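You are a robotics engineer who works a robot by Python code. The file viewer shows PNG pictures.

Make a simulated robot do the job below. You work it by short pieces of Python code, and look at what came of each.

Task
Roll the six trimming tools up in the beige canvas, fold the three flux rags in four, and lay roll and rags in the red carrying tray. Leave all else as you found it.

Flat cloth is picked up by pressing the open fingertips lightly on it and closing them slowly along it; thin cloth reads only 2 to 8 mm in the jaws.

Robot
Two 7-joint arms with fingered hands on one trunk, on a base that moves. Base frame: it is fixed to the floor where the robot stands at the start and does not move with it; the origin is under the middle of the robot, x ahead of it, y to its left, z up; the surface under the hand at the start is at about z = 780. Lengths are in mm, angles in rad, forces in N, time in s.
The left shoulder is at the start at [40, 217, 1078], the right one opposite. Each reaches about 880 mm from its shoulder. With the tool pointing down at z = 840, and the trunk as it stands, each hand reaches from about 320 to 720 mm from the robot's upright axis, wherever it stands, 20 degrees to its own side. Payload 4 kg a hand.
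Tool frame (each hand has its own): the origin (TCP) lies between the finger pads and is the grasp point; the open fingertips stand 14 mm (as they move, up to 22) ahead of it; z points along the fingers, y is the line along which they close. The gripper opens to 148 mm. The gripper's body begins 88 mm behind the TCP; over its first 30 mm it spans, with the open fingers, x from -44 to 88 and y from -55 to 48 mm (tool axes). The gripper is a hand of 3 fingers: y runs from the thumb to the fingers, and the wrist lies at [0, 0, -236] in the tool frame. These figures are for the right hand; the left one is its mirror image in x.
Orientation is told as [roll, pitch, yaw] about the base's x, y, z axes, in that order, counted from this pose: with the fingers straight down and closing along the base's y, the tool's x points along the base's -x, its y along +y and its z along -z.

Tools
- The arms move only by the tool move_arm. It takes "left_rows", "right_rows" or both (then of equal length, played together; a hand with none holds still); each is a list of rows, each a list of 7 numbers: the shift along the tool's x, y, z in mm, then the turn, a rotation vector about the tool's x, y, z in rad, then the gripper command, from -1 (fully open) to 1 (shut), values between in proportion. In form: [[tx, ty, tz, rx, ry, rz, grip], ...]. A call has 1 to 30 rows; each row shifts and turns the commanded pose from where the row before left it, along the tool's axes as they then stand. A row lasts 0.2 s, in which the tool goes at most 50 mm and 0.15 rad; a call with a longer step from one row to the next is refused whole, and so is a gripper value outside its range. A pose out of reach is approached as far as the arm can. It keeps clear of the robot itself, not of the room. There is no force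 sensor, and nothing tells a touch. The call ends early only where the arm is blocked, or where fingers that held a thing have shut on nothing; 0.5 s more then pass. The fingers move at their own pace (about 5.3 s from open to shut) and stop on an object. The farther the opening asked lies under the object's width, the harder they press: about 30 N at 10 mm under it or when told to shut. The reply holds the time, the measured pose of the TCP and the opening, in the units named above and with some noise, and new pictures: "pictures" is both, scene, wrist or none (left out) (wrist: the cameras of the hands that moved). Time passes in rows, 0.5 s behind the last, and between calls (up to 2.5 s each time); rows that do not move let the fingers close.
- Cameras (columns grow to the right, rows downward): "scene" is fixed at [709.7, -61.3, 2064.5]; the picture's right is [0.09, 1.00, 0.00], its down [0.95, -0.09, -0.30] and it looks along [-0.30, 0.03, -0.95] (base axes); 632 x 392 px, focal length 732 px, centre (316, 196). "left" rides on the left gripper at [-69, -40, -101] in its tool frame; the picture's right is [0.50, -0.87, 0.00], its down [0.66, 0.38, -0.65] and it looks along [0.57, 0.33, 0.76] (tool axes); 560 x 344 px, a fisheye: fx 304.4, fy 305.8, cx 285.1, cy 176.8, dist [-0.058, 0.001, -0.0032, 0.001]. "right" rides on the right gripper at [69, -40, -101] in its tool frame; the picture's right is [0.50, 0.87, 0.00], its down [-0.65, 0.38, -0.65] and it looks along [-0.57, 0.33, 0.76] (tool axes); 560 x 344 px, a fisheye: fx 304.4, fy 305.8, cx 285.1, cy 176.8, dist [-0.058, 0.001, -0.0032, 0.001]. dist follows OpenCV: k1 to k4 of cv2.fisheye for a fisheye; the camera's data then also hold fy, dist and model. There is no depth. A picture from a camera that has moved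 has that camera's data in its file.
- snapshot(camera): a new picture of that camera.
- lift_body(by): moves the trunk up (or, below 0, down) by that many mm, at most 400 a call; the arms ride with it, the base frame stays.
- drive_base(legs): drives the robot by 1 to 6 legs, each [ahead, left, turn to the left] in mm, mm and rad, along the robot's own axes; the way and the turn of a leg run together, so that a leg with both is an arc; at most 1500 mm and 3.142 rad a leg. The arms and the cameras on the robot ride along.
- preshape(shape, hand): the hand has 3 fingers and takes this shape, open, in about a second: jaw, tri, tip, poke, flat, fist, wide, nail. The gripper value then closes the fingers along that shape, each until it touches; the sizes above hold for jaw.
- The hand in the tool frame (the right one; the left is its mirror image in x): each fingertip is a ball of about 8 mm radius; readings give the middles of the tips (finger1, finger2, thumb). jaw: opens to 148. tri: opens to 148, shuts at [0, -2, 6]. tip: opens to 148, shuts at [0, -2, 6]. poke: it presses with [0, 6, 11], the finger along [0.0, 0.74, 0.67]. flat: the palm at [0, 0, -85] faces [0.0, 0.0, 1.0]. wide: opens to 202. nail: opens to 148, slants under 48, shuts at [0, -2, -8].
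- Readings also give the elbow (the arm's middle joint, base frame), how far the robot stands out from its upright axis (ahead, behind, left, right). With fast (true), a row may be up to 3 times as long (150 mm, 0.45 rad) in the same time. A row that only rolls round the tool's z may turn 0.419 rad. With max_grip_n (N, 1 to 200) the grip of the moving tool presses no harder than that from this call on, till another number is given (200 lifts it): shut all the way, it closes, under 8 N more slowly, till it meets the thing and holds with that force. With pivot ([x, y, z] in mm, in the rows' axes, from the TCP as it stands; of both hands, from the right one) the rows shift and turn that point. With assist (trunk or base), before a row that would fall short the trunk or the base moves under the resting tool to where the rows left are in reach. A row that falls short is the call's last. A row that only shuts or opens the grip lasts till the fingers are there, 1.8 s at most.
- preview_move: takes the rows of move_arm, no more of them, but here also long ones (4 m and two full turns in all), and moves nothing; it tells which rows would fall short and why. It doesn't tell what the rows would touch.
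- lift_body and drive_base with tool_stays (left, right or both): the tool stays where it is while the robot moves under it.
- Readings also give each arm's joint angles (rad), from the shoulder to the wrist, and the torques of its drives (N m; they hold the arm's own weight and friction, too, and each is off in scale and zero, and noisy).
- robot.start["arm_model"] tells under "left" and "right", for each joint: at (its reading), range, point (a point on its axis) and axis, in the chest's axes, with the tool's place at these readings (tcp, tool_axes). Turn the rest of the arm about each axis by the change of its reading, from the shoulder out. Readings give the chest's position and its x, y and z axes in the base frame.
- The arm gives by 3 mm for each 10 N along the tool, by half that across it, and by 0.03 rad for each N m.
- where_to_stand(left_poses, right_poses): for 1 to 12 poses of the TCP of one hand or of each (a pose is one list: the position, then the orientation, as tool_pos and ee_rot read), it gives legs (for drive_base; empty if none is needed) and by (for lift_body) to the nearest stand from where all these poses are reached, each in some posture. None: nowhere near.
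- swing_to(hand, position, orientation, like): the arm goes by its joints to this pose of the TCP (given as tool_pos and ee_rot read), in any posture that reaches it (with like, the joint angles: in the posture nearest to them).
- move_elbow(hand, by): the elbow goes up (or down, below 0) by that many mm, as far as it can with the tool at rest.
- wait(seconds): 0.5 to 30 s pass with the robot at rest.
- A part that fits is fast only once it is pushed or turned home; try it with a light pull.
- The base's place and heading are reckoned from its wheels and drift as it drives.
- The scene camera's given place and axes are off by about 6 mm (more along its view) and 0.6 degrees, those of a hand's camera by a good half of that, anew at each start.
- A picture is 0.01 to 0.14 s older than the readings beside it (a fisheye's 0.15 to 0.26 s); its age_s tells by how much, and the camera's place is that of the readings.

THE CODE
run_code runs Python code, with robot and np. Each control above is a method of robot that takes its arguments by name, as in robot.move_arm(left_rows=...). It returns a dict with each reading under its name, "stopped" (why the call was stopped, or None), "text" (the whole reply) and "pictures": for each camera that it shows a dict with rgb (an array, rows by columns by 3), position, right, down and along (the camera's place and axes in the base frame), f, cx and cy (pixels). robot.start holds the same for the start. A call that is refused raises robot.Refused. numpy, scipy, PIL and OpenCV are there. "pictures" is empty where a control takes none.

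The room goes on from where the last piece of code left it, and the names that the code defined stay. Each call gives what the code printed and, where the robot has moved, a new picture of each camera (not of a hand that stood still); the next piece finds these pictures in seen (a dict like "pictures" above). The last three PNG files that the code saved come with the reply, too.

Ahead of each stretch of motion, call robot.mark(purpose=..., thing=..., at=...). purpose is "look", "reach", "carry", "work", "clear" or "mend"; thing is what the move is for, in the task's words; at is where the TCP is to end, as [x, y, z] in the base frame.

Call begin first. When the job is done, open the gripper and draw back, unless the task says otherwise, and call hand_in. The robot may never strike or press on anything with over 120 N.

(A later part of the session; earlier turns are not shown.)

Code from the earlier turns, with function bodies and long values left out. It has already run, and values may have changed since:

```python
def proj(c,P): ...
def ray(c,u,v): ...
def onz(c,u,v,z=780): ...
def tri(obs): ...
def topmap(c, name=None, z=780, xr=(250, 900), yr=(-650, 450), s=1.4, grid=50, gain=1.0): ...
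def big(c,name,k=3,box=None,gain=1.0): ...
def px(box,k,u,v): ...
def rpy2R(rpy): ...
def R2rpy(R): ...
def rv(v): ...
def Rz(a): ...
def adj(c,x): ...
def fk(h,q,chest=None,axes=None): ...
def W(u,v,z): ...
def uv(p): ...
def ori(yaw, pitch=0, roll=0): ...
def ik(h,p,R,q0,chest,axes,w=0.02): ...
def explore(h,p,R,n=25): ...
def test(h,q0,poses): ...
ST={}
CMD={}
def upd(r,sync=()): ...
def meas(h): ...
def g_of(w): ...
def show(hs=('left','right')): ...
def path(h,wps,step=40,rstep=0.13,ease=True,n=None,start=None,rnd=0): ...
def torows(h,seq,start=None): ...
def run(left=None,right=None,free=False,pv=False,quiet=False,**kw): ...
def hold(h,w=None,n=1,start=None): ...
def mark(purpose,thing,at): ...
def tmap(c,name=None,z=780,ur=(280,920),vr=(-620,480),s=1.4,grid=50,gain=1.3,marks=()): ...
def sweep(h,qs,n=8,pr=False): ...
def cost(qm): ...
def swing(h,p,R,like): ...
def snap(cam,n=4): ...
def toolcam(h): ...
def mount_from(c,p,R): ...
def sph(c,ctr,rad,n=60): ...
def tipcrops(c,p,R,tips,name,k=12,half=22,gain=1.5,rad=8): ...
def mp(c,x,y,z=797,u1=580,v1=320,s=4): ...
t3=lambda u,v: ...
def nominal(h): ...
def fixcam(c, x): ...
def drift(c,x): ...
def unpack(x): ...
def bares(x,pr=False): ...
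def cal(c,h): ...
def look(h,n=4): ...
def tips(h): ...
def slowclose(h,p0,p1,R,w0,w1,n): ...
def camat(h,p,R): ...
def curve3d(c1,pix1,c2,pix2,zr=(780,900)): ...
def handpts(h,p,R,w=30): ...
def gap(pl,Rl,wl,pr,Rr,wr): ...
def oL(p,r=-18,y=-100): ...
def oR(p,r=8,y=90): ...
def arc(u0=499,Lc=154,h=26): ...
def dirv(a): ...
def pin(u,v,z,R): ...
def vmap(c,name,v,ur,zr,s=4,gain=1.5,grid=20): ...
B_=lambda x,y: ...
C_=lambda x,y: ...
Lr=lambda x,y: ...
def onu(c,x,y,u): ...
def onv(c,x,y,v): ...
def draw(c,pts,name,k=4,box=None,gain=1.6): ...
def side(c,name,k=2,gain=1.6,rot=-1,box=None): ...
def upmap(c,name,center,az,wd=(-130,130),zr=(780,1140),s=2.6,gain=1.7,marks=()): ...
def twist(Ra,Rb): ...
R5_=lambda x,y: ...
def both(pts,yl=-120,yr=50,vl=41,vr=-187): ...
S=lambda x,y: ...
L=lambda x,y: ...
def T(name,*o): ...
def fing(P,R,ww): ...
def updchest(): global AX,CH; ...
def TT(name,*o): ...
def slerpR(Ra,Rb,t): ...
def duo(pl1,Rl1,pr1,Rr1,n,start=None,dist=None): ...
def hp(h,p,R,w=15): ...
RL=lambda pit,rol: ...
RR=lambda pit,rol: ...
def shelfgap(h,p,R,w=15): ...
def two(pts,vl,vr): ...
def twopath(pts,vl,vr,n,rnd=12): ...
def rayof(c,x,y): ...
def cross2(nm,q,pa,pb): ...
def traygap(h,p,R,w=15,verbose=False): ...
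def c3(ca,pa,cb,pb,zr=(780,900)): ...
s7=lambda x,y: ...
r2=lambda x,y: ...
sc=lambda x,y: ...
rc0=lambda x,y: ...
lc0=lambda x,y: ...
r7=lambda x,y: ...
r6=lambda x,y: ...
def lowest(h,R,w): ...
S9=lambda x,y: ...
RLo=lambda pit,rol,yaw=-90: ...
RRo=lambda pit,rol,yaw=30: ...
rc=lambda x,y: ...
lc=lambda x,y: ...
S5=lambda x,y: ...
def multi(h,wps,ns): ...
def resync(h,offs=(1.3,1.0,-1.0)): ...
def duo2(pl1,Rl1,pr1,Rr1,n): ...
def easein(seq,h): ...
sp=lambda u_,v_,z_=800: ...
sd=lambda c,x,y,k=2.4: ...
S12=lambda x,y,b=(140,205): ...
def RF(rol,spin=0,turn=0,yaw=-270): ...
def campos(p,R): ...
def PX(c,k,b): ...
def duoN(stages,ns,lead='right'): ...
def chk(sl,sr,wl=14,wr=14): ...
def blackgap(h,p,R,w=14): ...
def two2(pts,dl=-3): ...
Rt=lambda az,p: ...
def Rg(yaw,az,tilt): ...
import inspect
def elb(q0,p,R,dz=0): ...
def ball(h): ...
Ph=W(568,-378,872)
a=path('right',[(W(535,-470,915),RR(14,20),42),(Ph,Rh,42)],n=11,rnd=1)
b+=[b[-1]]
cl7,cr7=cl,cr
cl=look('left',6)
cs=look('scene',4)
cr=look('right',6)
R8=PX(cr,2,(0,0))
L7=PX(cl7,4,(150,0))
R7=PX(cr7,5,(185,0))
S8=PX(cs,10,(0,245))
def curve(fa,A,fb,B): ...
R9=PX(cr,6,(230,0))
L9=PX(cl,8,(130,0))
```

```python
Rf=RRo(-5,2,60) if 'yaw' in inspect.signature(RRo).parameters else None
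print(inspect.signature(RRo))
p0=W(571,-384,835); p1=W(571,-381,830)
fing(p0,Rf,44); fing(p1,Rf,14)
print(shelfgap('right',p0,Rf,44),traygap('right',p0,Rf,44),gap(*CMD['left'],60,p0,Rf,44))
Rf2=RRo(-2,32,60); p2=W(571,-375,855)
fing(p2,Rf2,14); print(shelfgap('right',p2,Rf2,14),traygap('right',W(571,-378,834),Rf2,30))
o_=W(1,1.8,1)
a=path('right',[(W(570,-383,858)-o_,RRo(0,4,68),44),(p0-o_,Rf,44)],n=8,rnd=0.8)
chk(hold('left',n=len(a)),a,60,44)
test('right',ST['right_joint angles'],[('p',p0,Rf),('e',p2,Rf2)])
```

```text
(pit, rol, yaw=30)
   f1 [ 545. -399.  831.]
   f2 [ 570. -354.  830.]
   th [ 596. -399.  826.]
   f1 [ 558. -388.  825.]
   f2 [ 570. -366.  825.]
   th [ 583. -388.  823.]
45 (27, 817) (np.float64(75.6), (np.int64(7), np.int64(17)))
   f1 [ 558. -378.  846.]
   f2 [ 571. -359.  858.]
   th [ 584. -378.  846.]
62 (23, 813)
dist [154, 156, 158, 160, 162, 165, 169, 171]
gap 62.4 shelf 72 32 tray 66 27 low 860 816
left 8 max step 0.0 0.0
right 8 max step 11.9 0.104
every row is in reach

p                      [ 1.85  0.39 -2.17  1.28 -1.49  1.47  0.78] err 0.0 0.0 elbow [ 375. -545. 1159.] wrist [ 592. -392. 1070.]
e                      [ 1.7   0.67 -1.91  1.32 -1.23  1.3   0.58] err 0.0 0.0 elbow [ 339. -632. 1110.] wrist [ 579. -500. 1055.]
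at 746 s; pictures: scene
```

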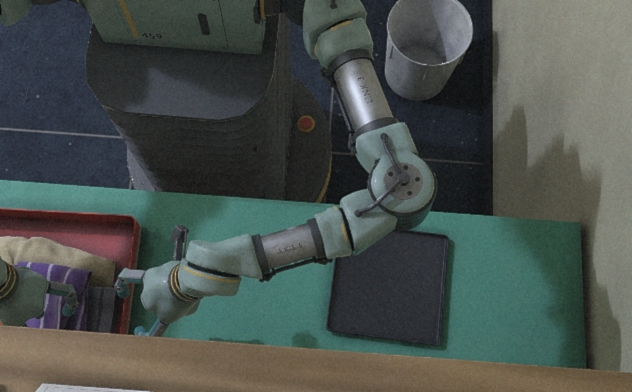

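```python
a+=slowclose('right',p0-o_,p1-o_,Rf,44,8,7)+hold('right',n=1,start=(p1-o_,Rf,1.0))
mark('mend','purple flux rag',p1)
r=run(right=a,max_grip_n=15)
cl=look('left',5); cs=look('scene',4); cr=look('right',5)
big(cs,'s.png',10,(0,245,130,335),1.5); big(cl,'l.png',6,(110,0,290,140),2.0); big(cr,'r.png',2,None,1.6)
```

```text
right uvz [ 571.6 -381.8  829.8] meas-cmd [1.6 1.  0.8] drot [-0.002  0.003  0.001] w 11.7 q [ 1.86  0.39 -2.17  1.31 -1.5   1.46  0.82] elbow [ 376. -547. 1160.]
t 752.0 stopped None chest [   5. -213. 1079.]
at 752 s; pictures: scene, right, s.png, l.png, r.png
```

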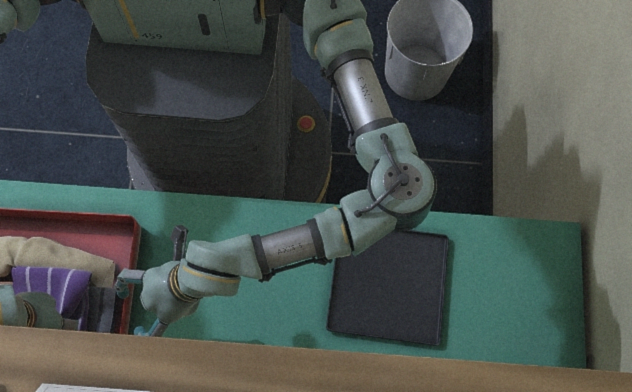

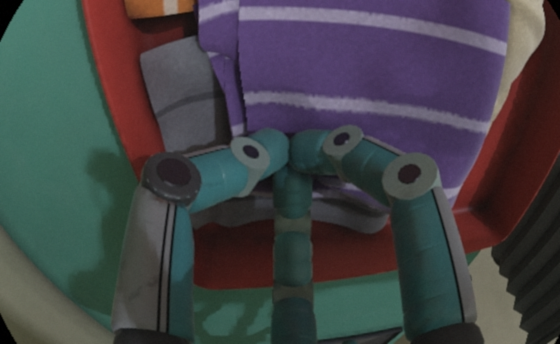

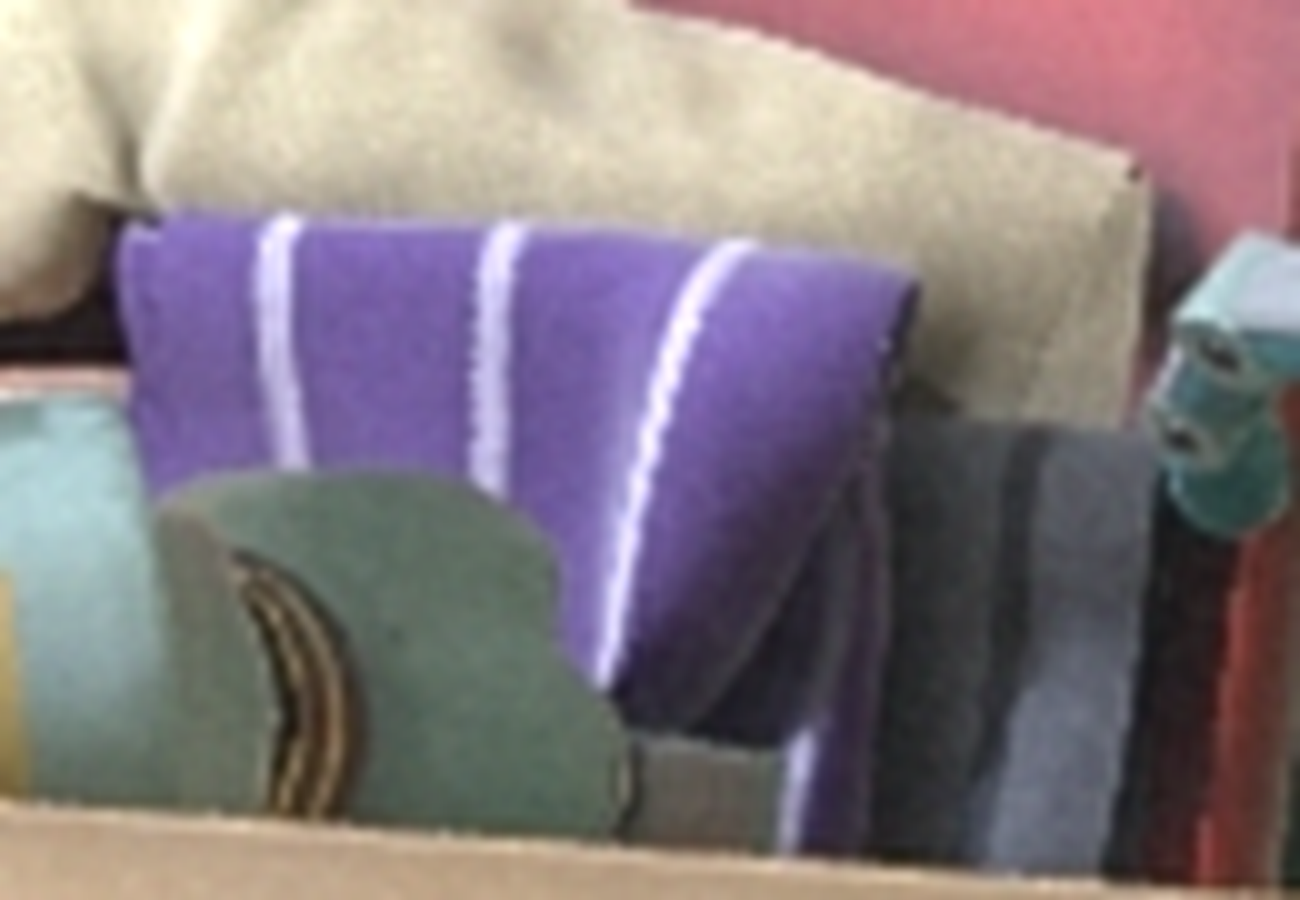

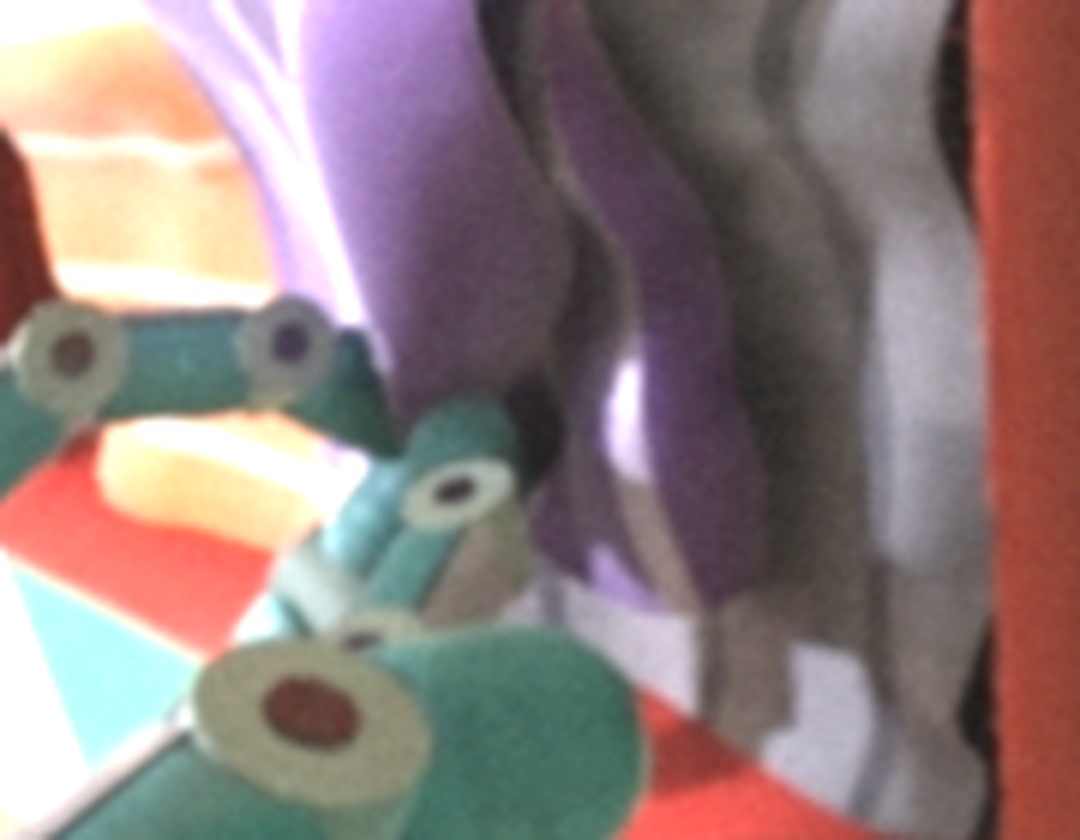

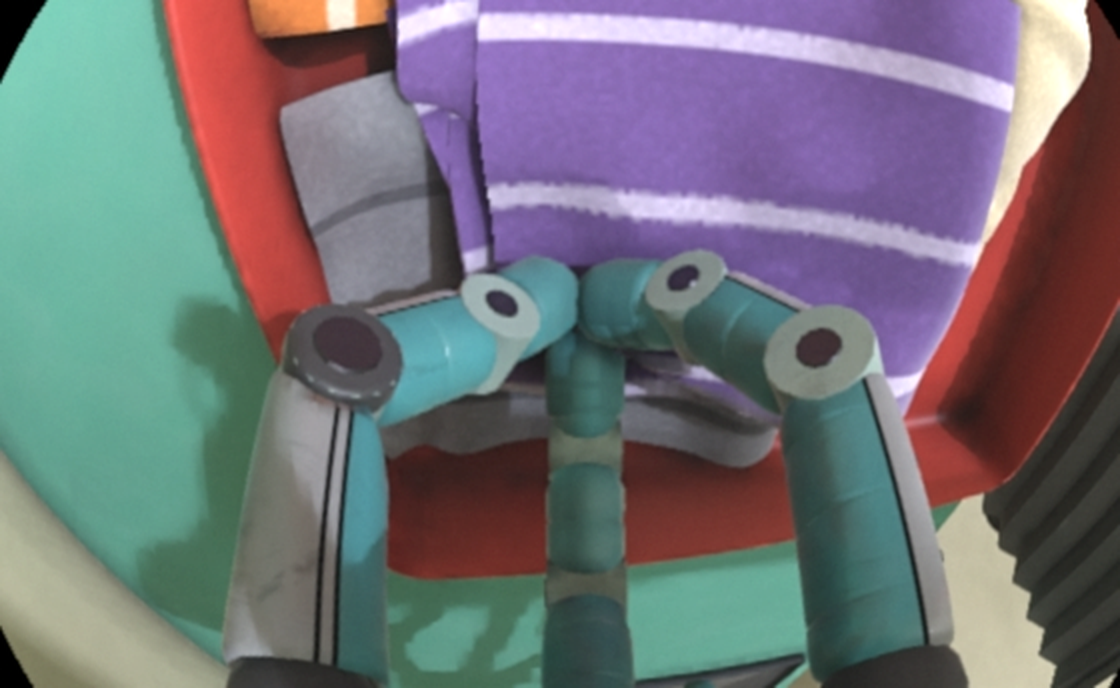

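```python
a=easein(multi('right',[(W(569,-383,848)-o_,RRo(-4,12,60)),(W(568,-376,857)-o_,RRo(-2,32,60))],[3,4]),'right')
mark('mend','purple flux rag',a[-1][0])
r=run(right=a,max_grip_n=15)
cl=look('left',5); cs=look('scene',4); cr=look('right',5)
big(cs,'s.png',10,(0,245,130,335),1.5); big(cl,'l.png',6,(110,0,290,140),2.0); big(cr,'r.png',2,None,1.6)
```

```text
right uvz [ 568.3 -377.5  856.8] meas-cmd [1.3 0.3 0.8] drot [ 0.003 -0.001  0.003] w 11.0 q [ 1.72  0.7  -1.9   1.38 -1.25  1.28  0.61] elbow [ 336. -642. 1113.]
t 754.4 stopped None chest [   5. -213. 1079.]
at 754 s; pictures: scene, right, s.png, l.png, r.png
```

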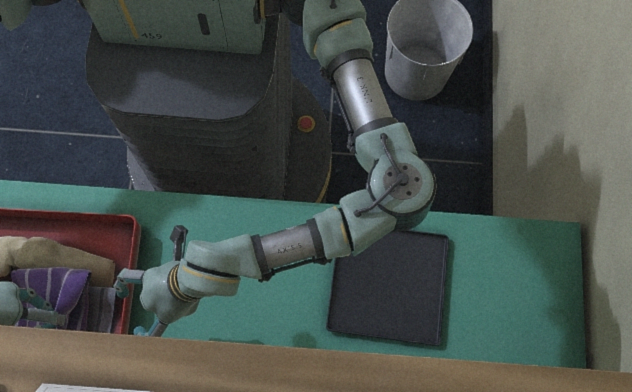

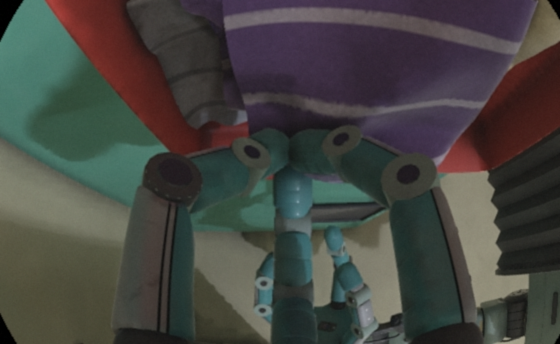

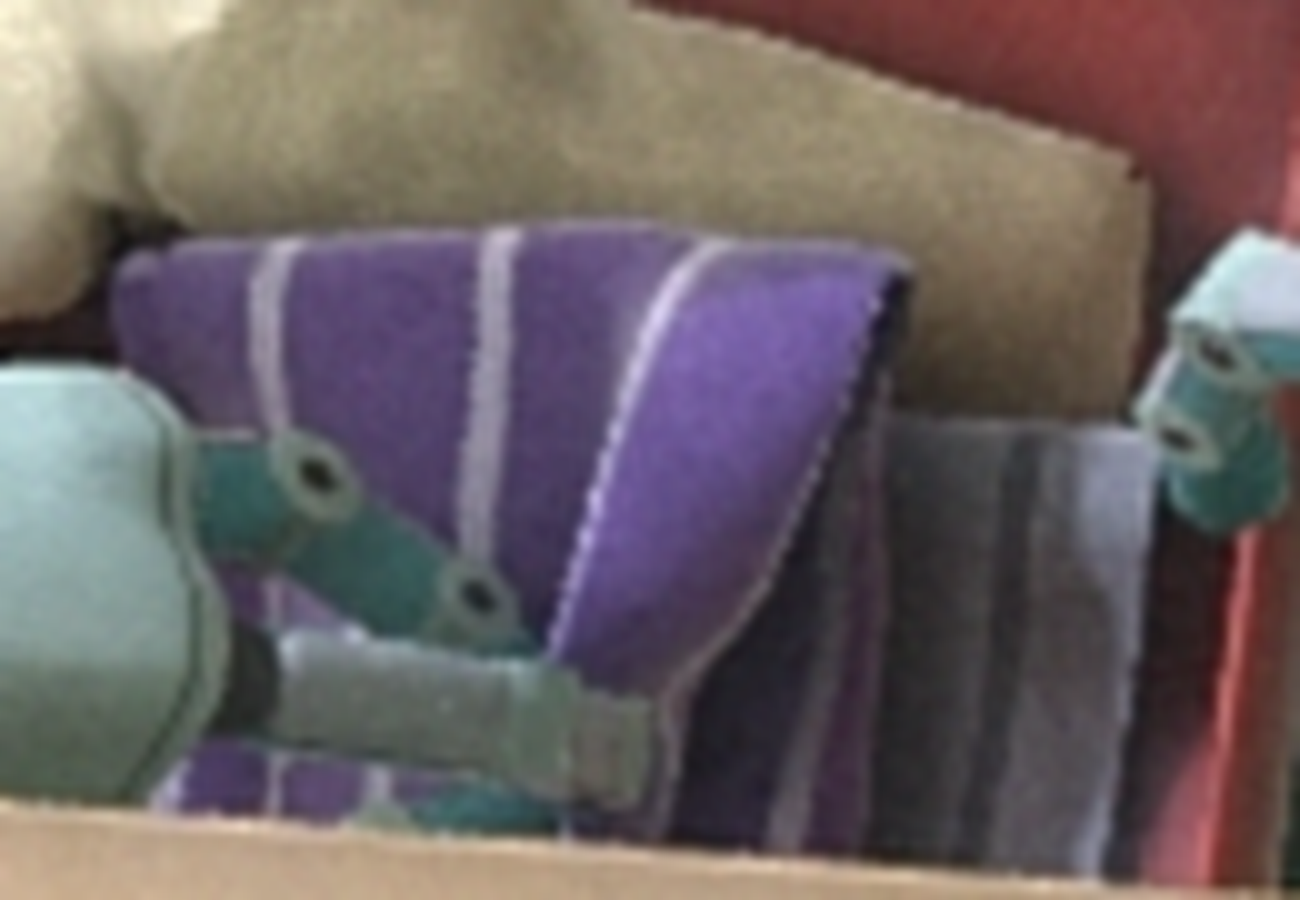

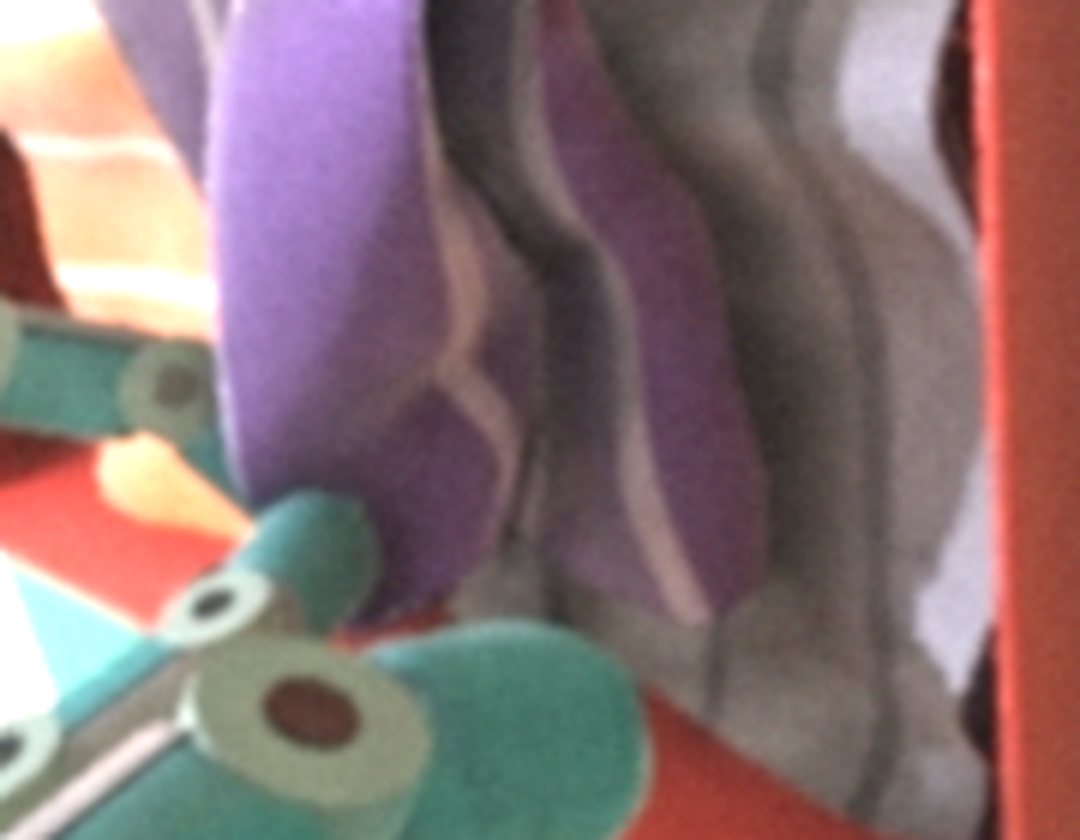

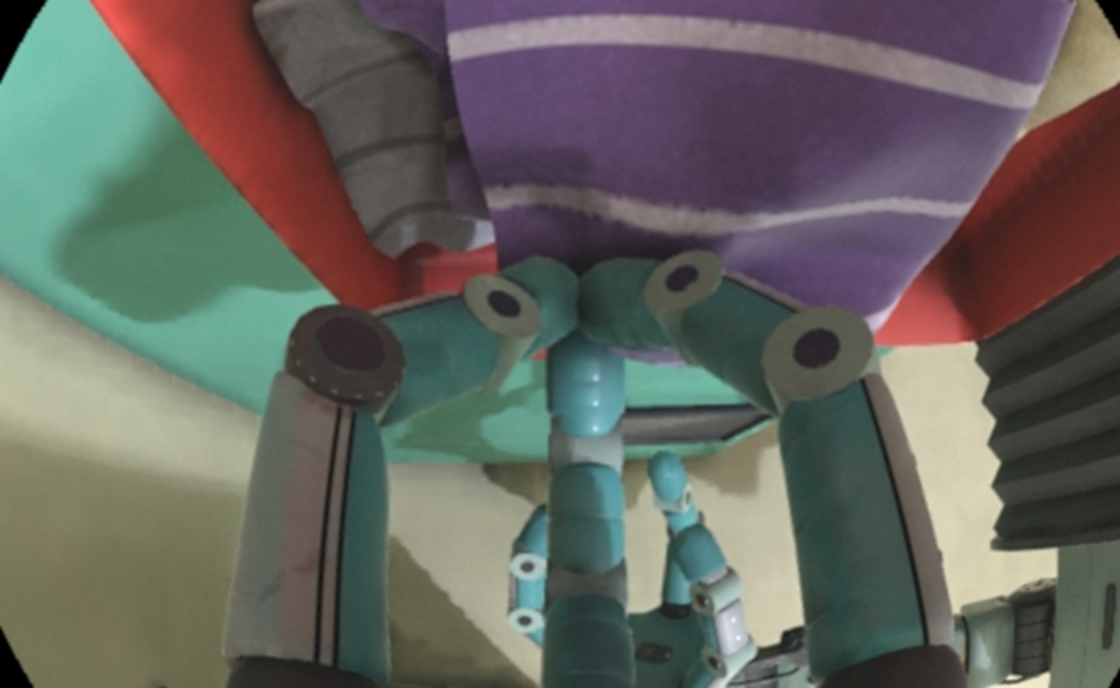

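```python
L10=PX(cl,6,(110,0)); S10=PX(cs,10,(0,245))
print('s4'); curve(L10,[(498,520),(505,450),(450,370),(465,290),(435,170),(420,50)],S10,[(655,840),(670,760),(680,690),(730,640),(775,570),(820,460),(860,350),(885,280)])
for z in(810,820,830): print(z,np.round(uv(onz(*L10(495,545),z))),np.round(uv(onz(*L10(540,400),z))),np.round(uv(onz(*S10(665,835),z))))
print(np.round(uv(ball('right'))))
R10=PX(cr,2,(0,0))
for z in (805,815,825,835): print(z,'s1 end',np.round(uv(onz(*R10(450,45),z))),'s2 end',np.round(uv(onz(*R10(487,198),z))))
```

```text
s4
   [ 575.1 -360.1  831.9] [1.9 1.9]
   [ 570.1 -364.4  823.6] [0. 0.]
   [ 551.4 -361.5  832.8] [0.1 0.1]
   [ 536.6 -352.6  834.3] [0. 0.]
   [ 514.2 -342.4  843.3] [0. 0.]
   [ 497.2 -338.2  845.9] [0. 0.]
810 [ 603. -391.  810.] [ 570. -372.  810.] [ 570. -368.  810.]
820 [ 593. -377.  820.] [ 562. -359.  820.] [ 572. -364.  820.]
830 [ 583. -363.  830.] [ 554. -346.  830.] [ 573. -361.  830.]
[ 568. -374.  852.]
805 s1 end [ 597. -411.  805.] s2 end [ 595. -348.  805.]
815 s1 end [ 595. -421.  815.] s2 end [ 593. -364.  815.]
825 s1 end [ 593. -430.  825.] s2 end [ 591. -380.  825.]
835 s1 end [ 591. -439.  835.] s2 end [ 589. -396.  835.]
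at 754 s; pictures: none, as the robot has not moved
```

```python
R45=RRo(-2,45,60)
wp=[(W(569,-365,859)-o_,R45),(W(570,-366,846)-o_,R45),(W(571,-378,834)-o_,R45)]
print([traygap('right',p+o_,R,14) for p,R in wp],traygap('right',wp[-1][0]+o_,R45,28),shelfgap('right',wp[0][0],R45,14),gap(*CMD['left'],60,wp[0][0],R45,14))
a=easein(multi('right',wp,[3,2,3]),'right')
mark('mend','purple flux rag',a[-1][0])
r=run(right=a,max_grip_n=15)
cl=look('left',5); cs=look('scene',4); cr=look('right',5)
big(cs,'s.png',10,(0,245,130,335),1.5); big(cl,'l.png',6,(110,0,290,140),2.0); big(cr,'r.png',2,None,1.6)
```

```text
[(38, 840), (28, 827), (20, 815)] (17, 813) 92 (np.float64(92.3), (np.int64(7), np.int64(15)))
right uvz [ 571.9 -378.6  834. ] meas-cmd [1.9 1.2 1. ] drot [ 0.003  0.002 -0.001] w 10.8 q [ 1.54  0.75 -1.77  1.28 -1.09  1.26  0.4 ] elbow [ 326. -657. 1064.]
t 756.7 stopped None chest [   5. -214. 1079.]
at 757 s; pictures: scene, right, s.png, l.png, r.png
```

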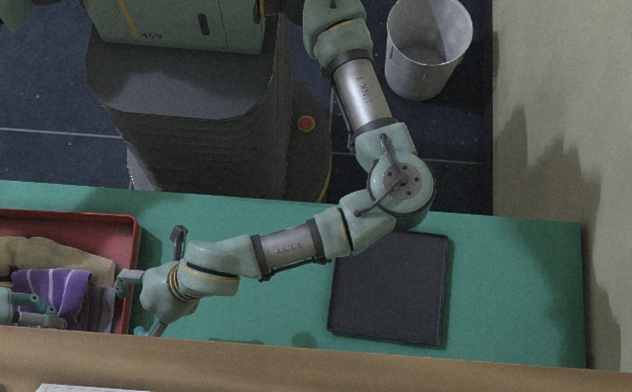

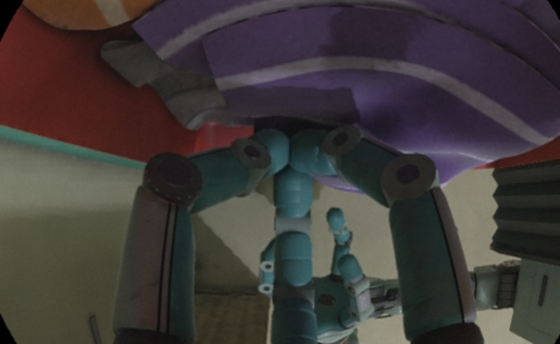

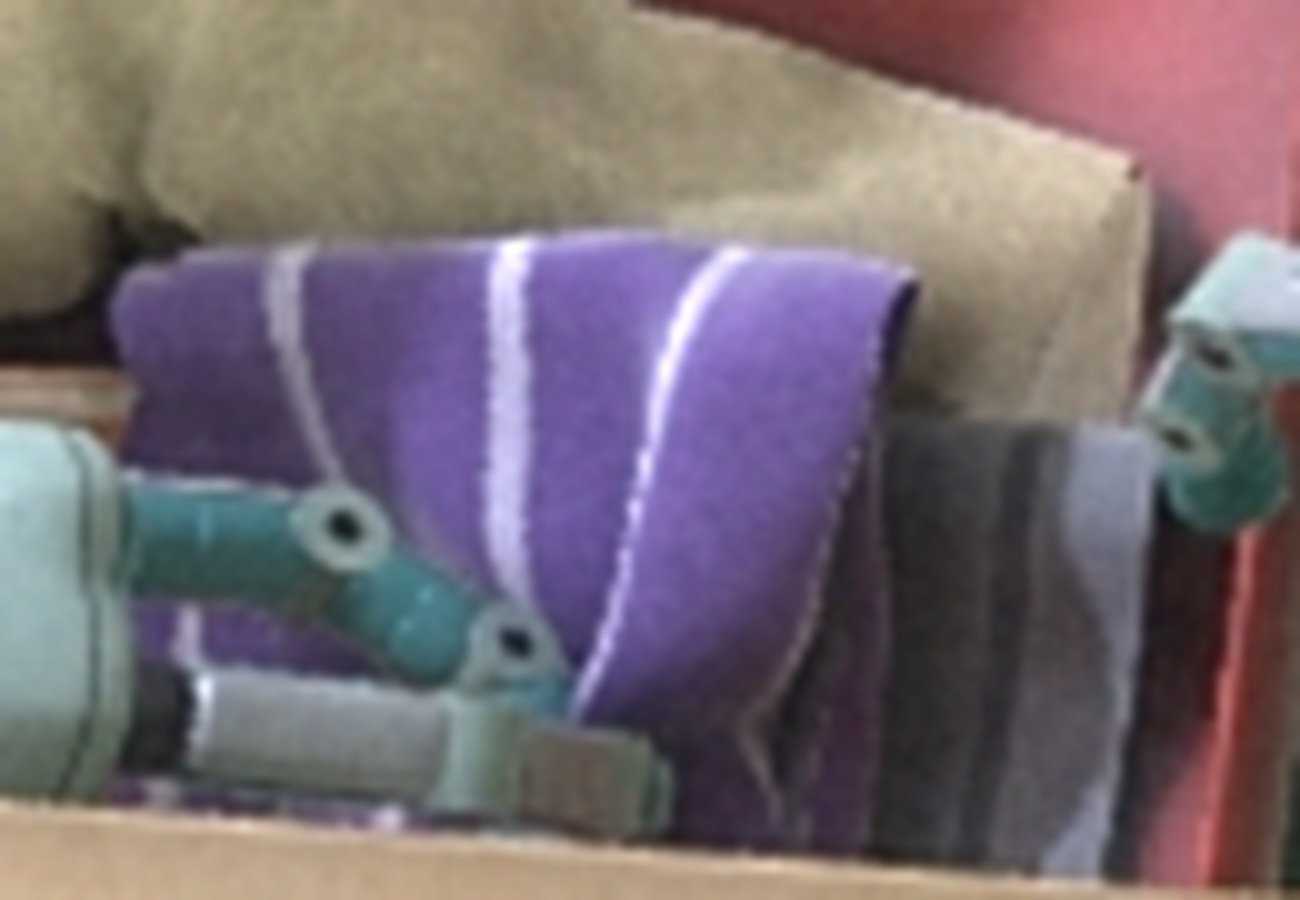

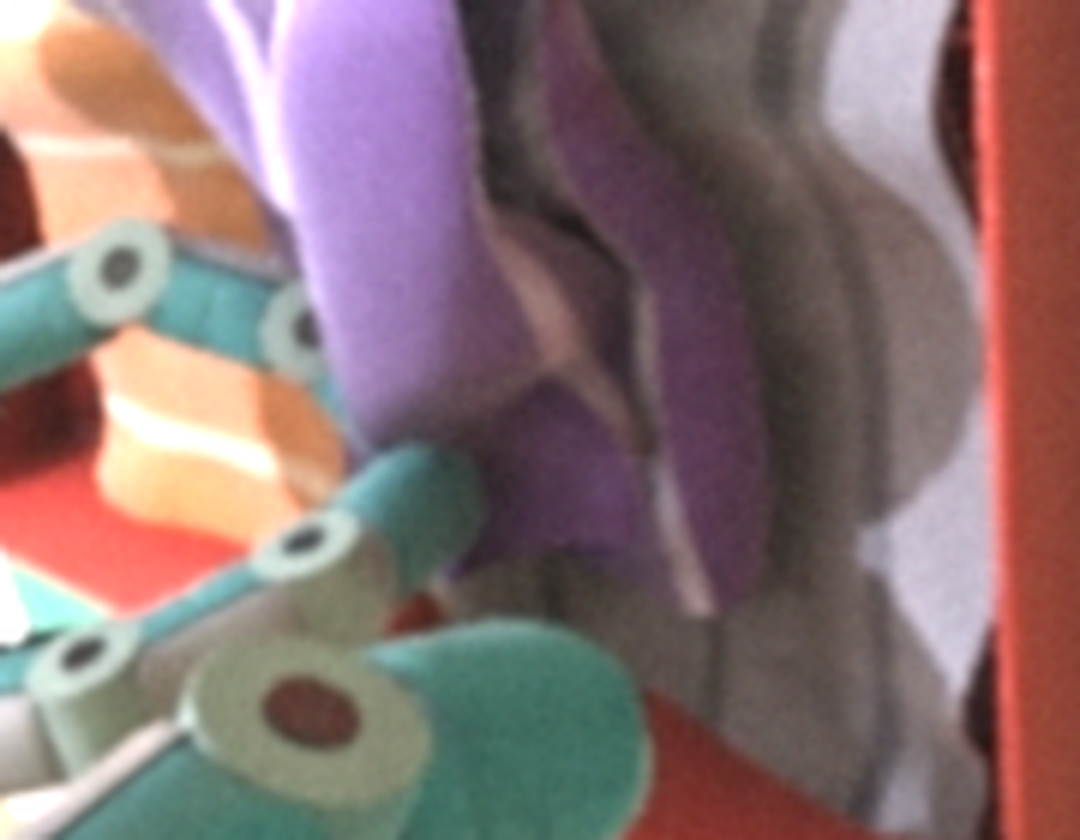

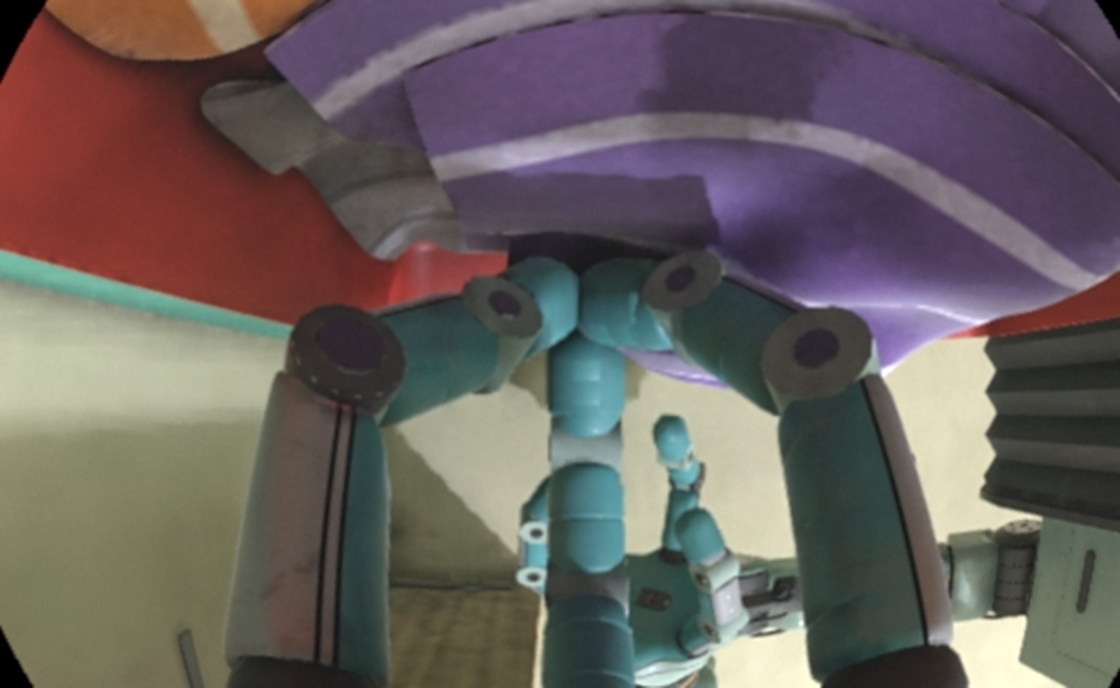

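```python
a=multi('right',[(W(571,-383,834)-o_,R45)],[1]); a+=hold('right',30,1,start=a[-1])
a+=path('right',[(W(570,-394,856),RRo(0,42,62),30),(W(545,-440,905),RRo(6,30,66),45),(W(505,-490,950),RRo(10,16,70),60)],n=11,start=a[-1],rnd=0.7)
chk(hold('left',n=len(a)),a,60,30)
mark('clear','purple flux rag',a[-1][0])
r=run(right=a)
cl=look('left',5); cs=look('scene',4); cr=look('right',5)
big(cs,'s.png',8,(0,205,150,335),1.5); big(cl,'l.png',6,(110,0,290,140),2.0); big(cr,'r.png',2,None,1.5)
```

```text
dist [167, 167, 167, 172, 179, 188, 199, 210, 222, 235, 248, 262, 268]
gap 109.0 shelf 72 51 tray 66 17 low 860 811
left 13 max step 0.0 0.0
right 13 max step 17.4 0.06
every row is in reach

right uvz [ 506.4 -489.   951.1] meas-cmd [1.4 1.  1.1] drot [-0.001  0.006 -0.   ] w 58.7 q [ 2.12  0.98 -2.04  1.81 -1.6   1.42  0.69] elbow [ 238. -718. 1186.]
t 761.1 stopped None chest [   4. -214. 1078.]
at 761 s; pictures: scene, right, s.png, l.png, r.png
```

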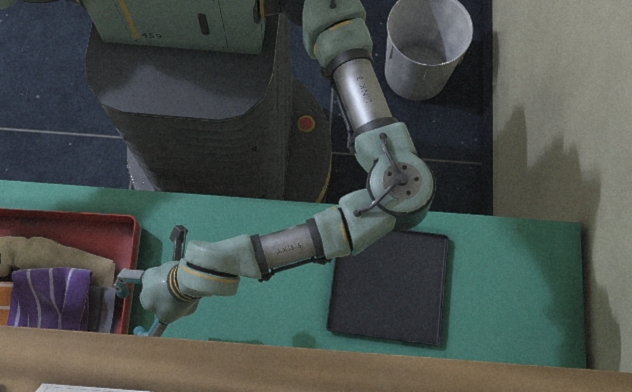

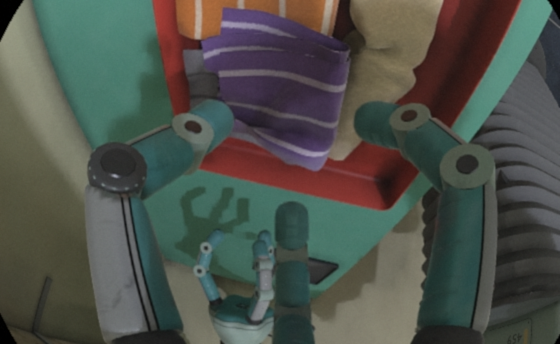

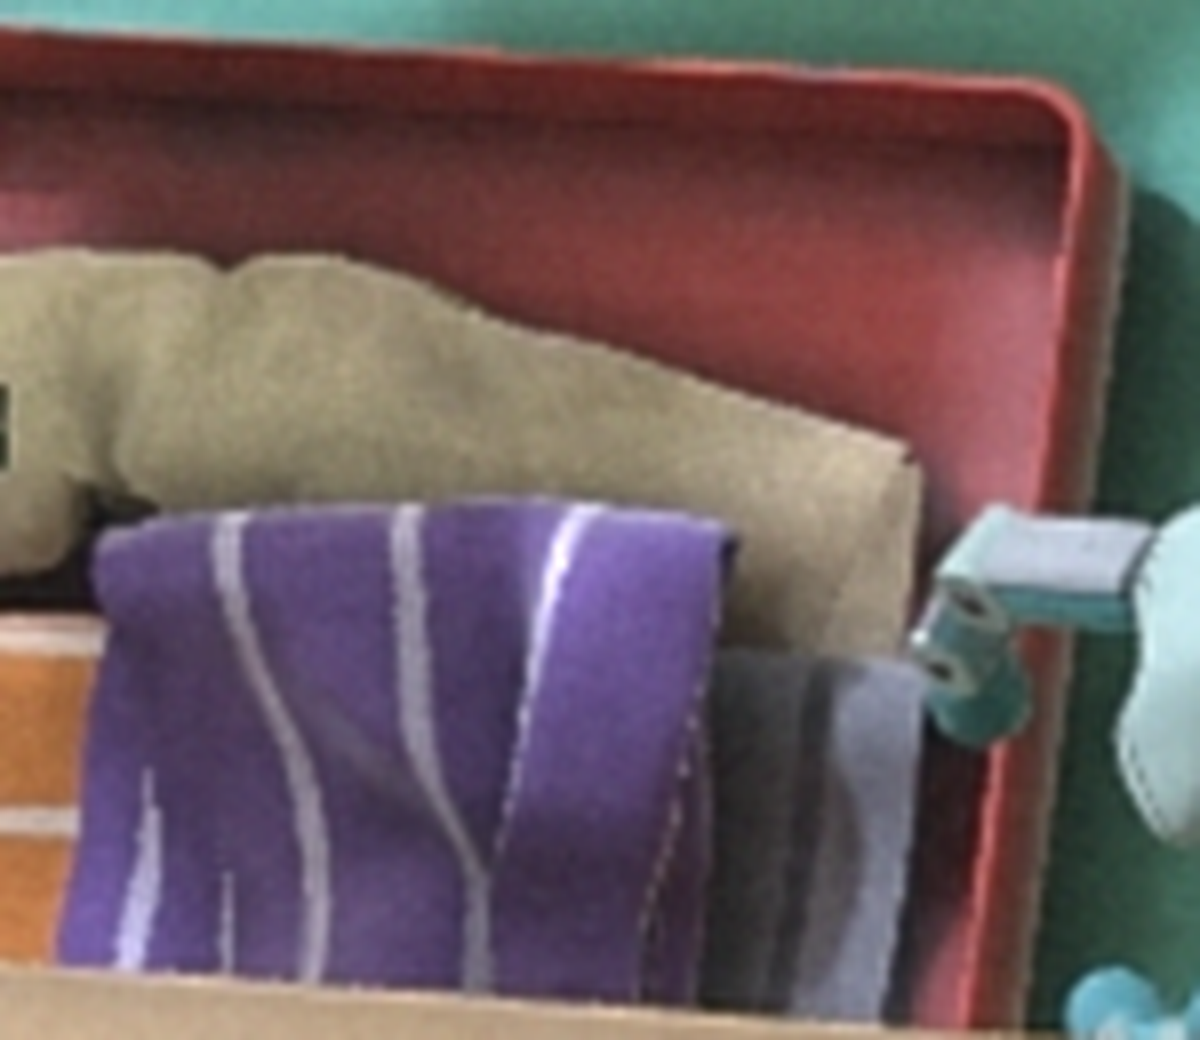

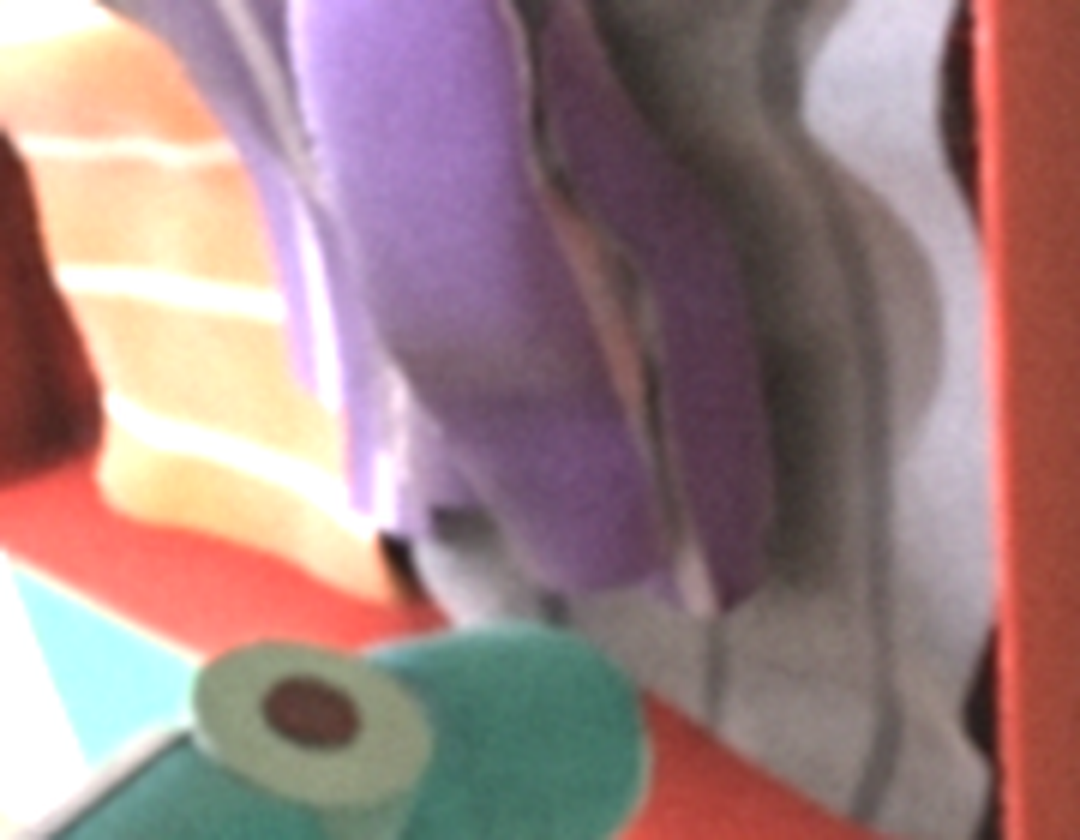

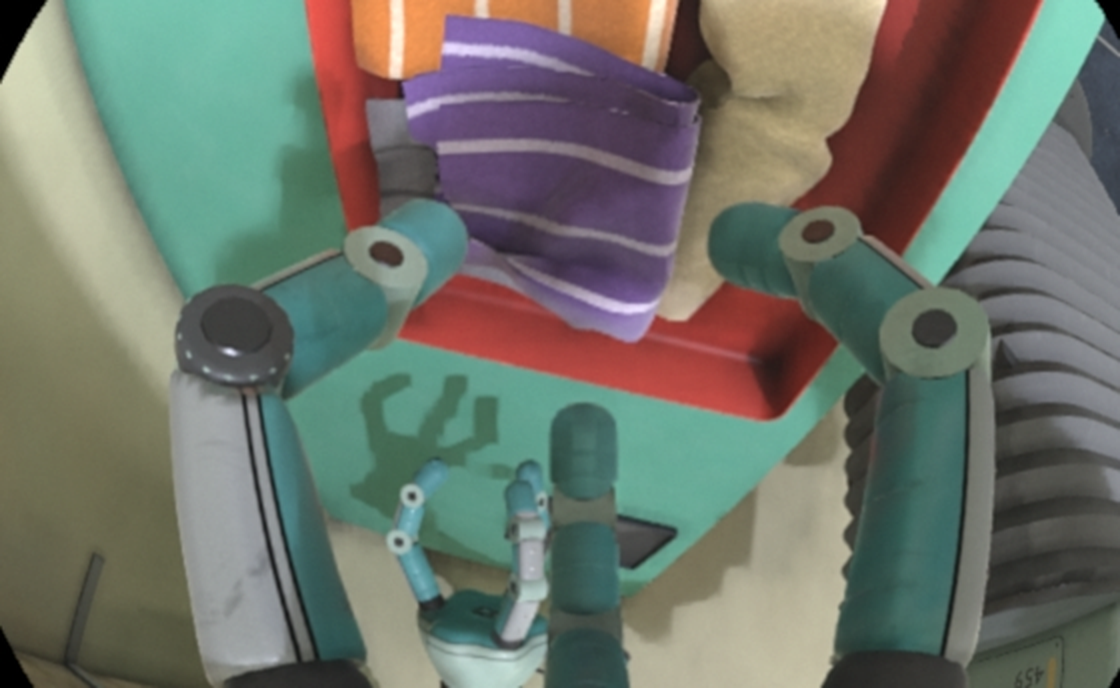

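```python
big(cr,'r.png',6,(180,0,370,180),1.4)
tmap(cr,'l.png',z=812,ur=(440,660),vr=(-520,-270),s=3.8,grid=25,gain=1.4)
tmap(cs,'s.png',z=818,ur=(440,600),vr=(-500,-270),s=4,grid=25,gain=1.7)
```

```text
at 761 s; pictures: r.png, l.png, s.png
```

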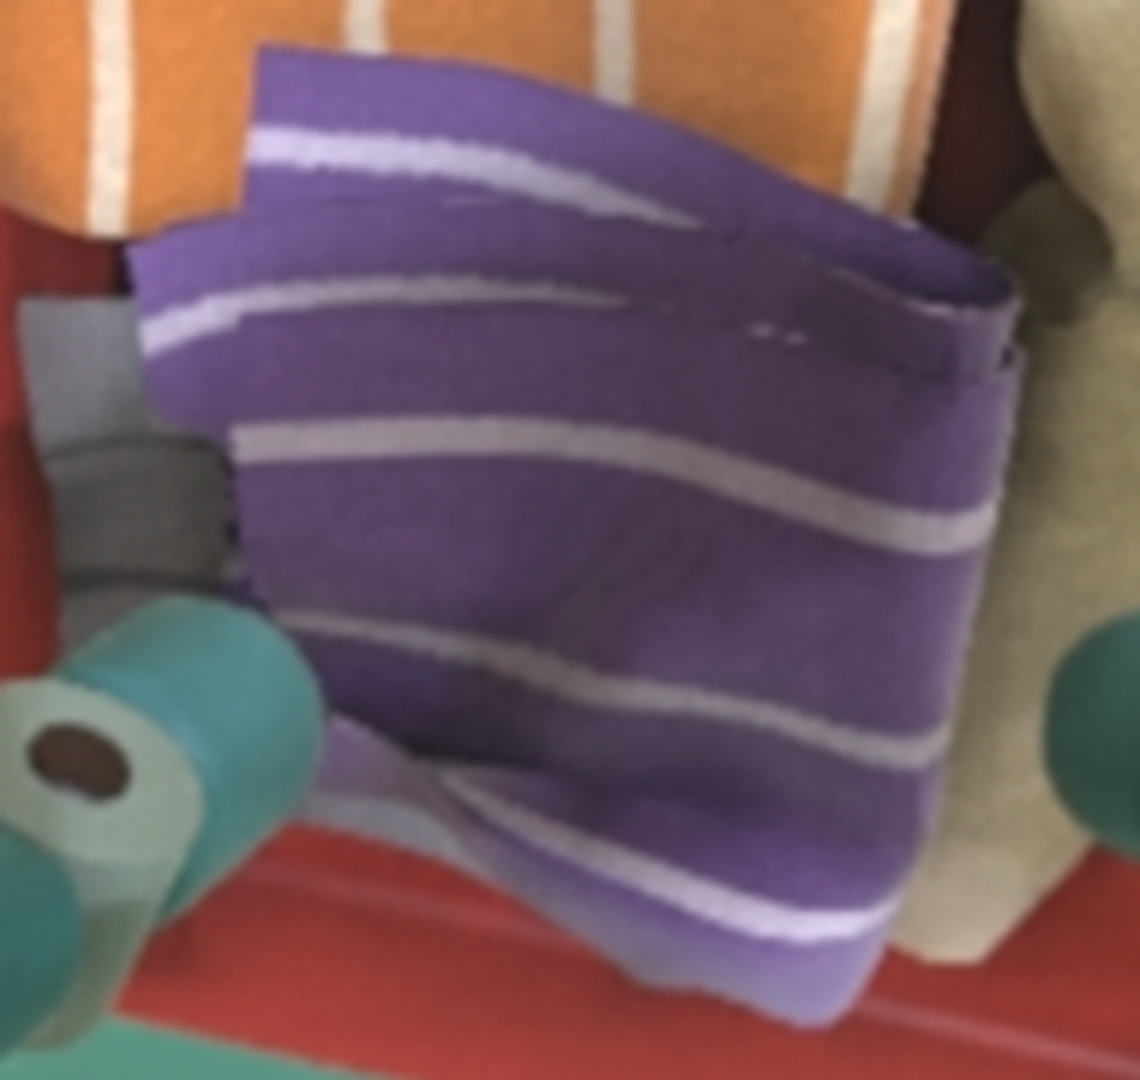

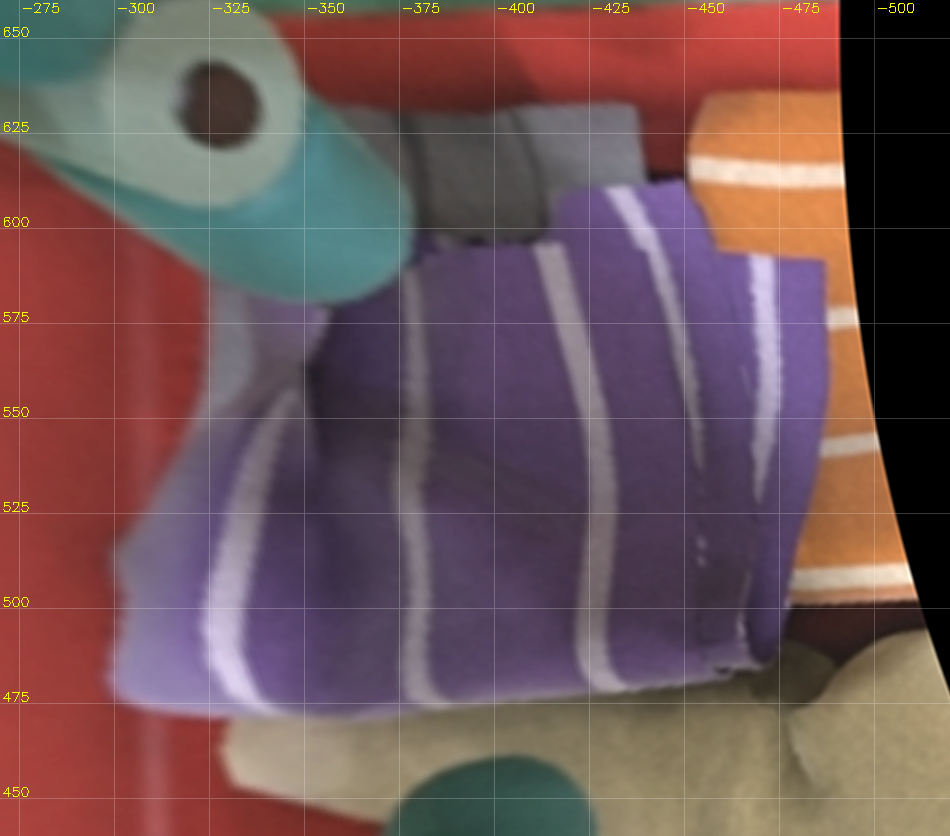

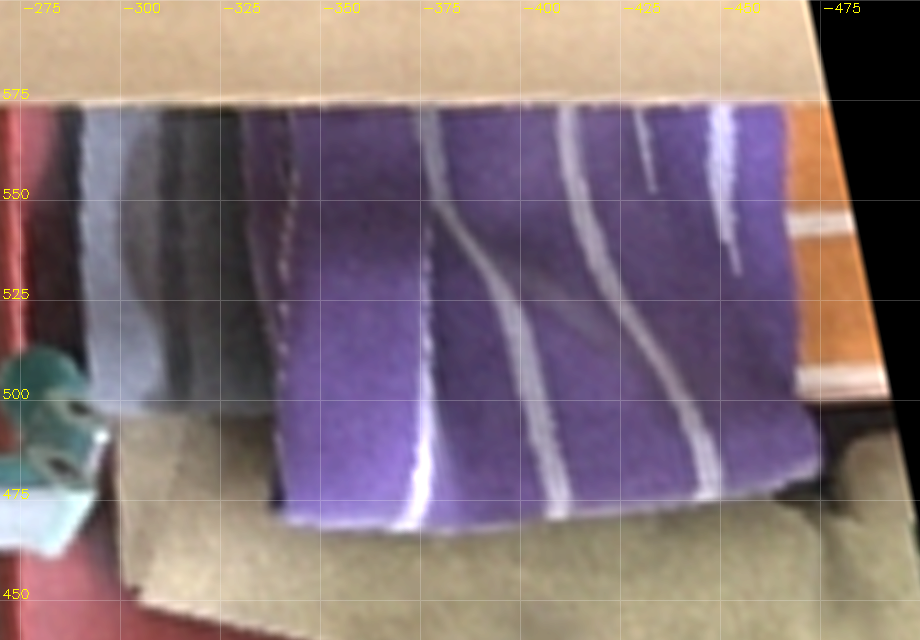

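```python
R11=PX(cr,6,(180,0)); S11=PX(cs,8,(0,205)); L11=PX(cl,6,(110,0))
print('s1 outer'); curve(S11,[(313,970),(318,900),(310,800),(285,720),(245,620),(227,530)],R11,[(235,445),(400,437),(550,438),(650,455),(800,505),(920,535),(990,530)])
print('s2 outer'); curve(S11,[(478,985),(478,900),(445,810),(418,720),(410,620),(407,520)],R11,[(280,620),(400,635),(500,660),(600,693),(720,705),(850,745),(940,745)])
print('s1 inner'); curve(S11,[(227,965),(227,890)],R11,[(145,340),(240,300),(400,285),(620,298)])
print('s1 lower'); curve(S11,[(130,960),(145,870),(148,800)],R11,[(250,145),(400,150),(550,185),(690,220)])
TT('s1 end',R11(235,445),R10(450,45))
TT('inner corner',R11(130,248),R7(238,128)); TT('lower corner',R11(260,47),R7(330,60))
for z in(802,808,814): print(z,np.round(uv(onz(*R11(235,445),z))),np.round(uv(onz(*R11(238,318),z))),np.round(uv(onz(*R11(130,248),z))),np.round(uv(onz(*R11(260,47),z))))
```

```text
s1 outer
   [ 569.8 -416.3  805.3] [0.2 0.2]
   [ 554.5 -418.6  803.3] [0.1 0.1]
   [ 533.7 -423.4  806.1] [0.2 0.2]
   [ 518.7 -428.7  814.8] [0.2 0.2]
   [ 499.5 -436.6  826.7] [0.2 0.2]
   [ 481.2 -443.   829.8] [0.1 0.1]
s2 outer
   [ 571.  -378.5  811.6] [0.2 0.2]
   [ 553.2 -380.9  813.9] [0.2 0.2]
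   [ 536.  -388.1  823. ] [0.2 0.2]
   [ 518.7 -395.2  828.9] [0.2 0.2]
   [ 498.2 -399.4  832.7] [0.1 0.1]
   [ 477.3 -403.9  833.1] [0.5 0.5]
s1 inner
   [ 568.7 -438.9  794.2] [0.1 0.1]
   [ 552.7 -441.7  794.9] [0.2 0.2]
s1 lower
   [ 568.8 -460.8  791.7] [0.2 0.2]
   [ 550.  -460.7  793.9] [0.1 0.1]
   [ 535.4 -461.7  797.2] [0.1 0.1]
s1 end [ 597.7 -409.5  804.7] [1.3 1.3]
inner corner [ 622.4 -430.9  776. ] [7.1 7.1]
lower corner [ 599.5 -475.7  789.3] [0.6 0.6]
802 [ 600. -406.  802.] [ 599. -432.  802.] [ 617. -443.  802.] [ 595. -482.  802.]
808 [ 597. -411.  808.] [ 596. -436.  808.] [ 614. -447.  808.] [ 593. -485.  808.]
814 [ 595. -416.  814.] [ 594. -441.  814.] [ 611. -451.  814.] [ 591. -488.  814.]
at 761 s; pictures: none, as the robot has not moved
```

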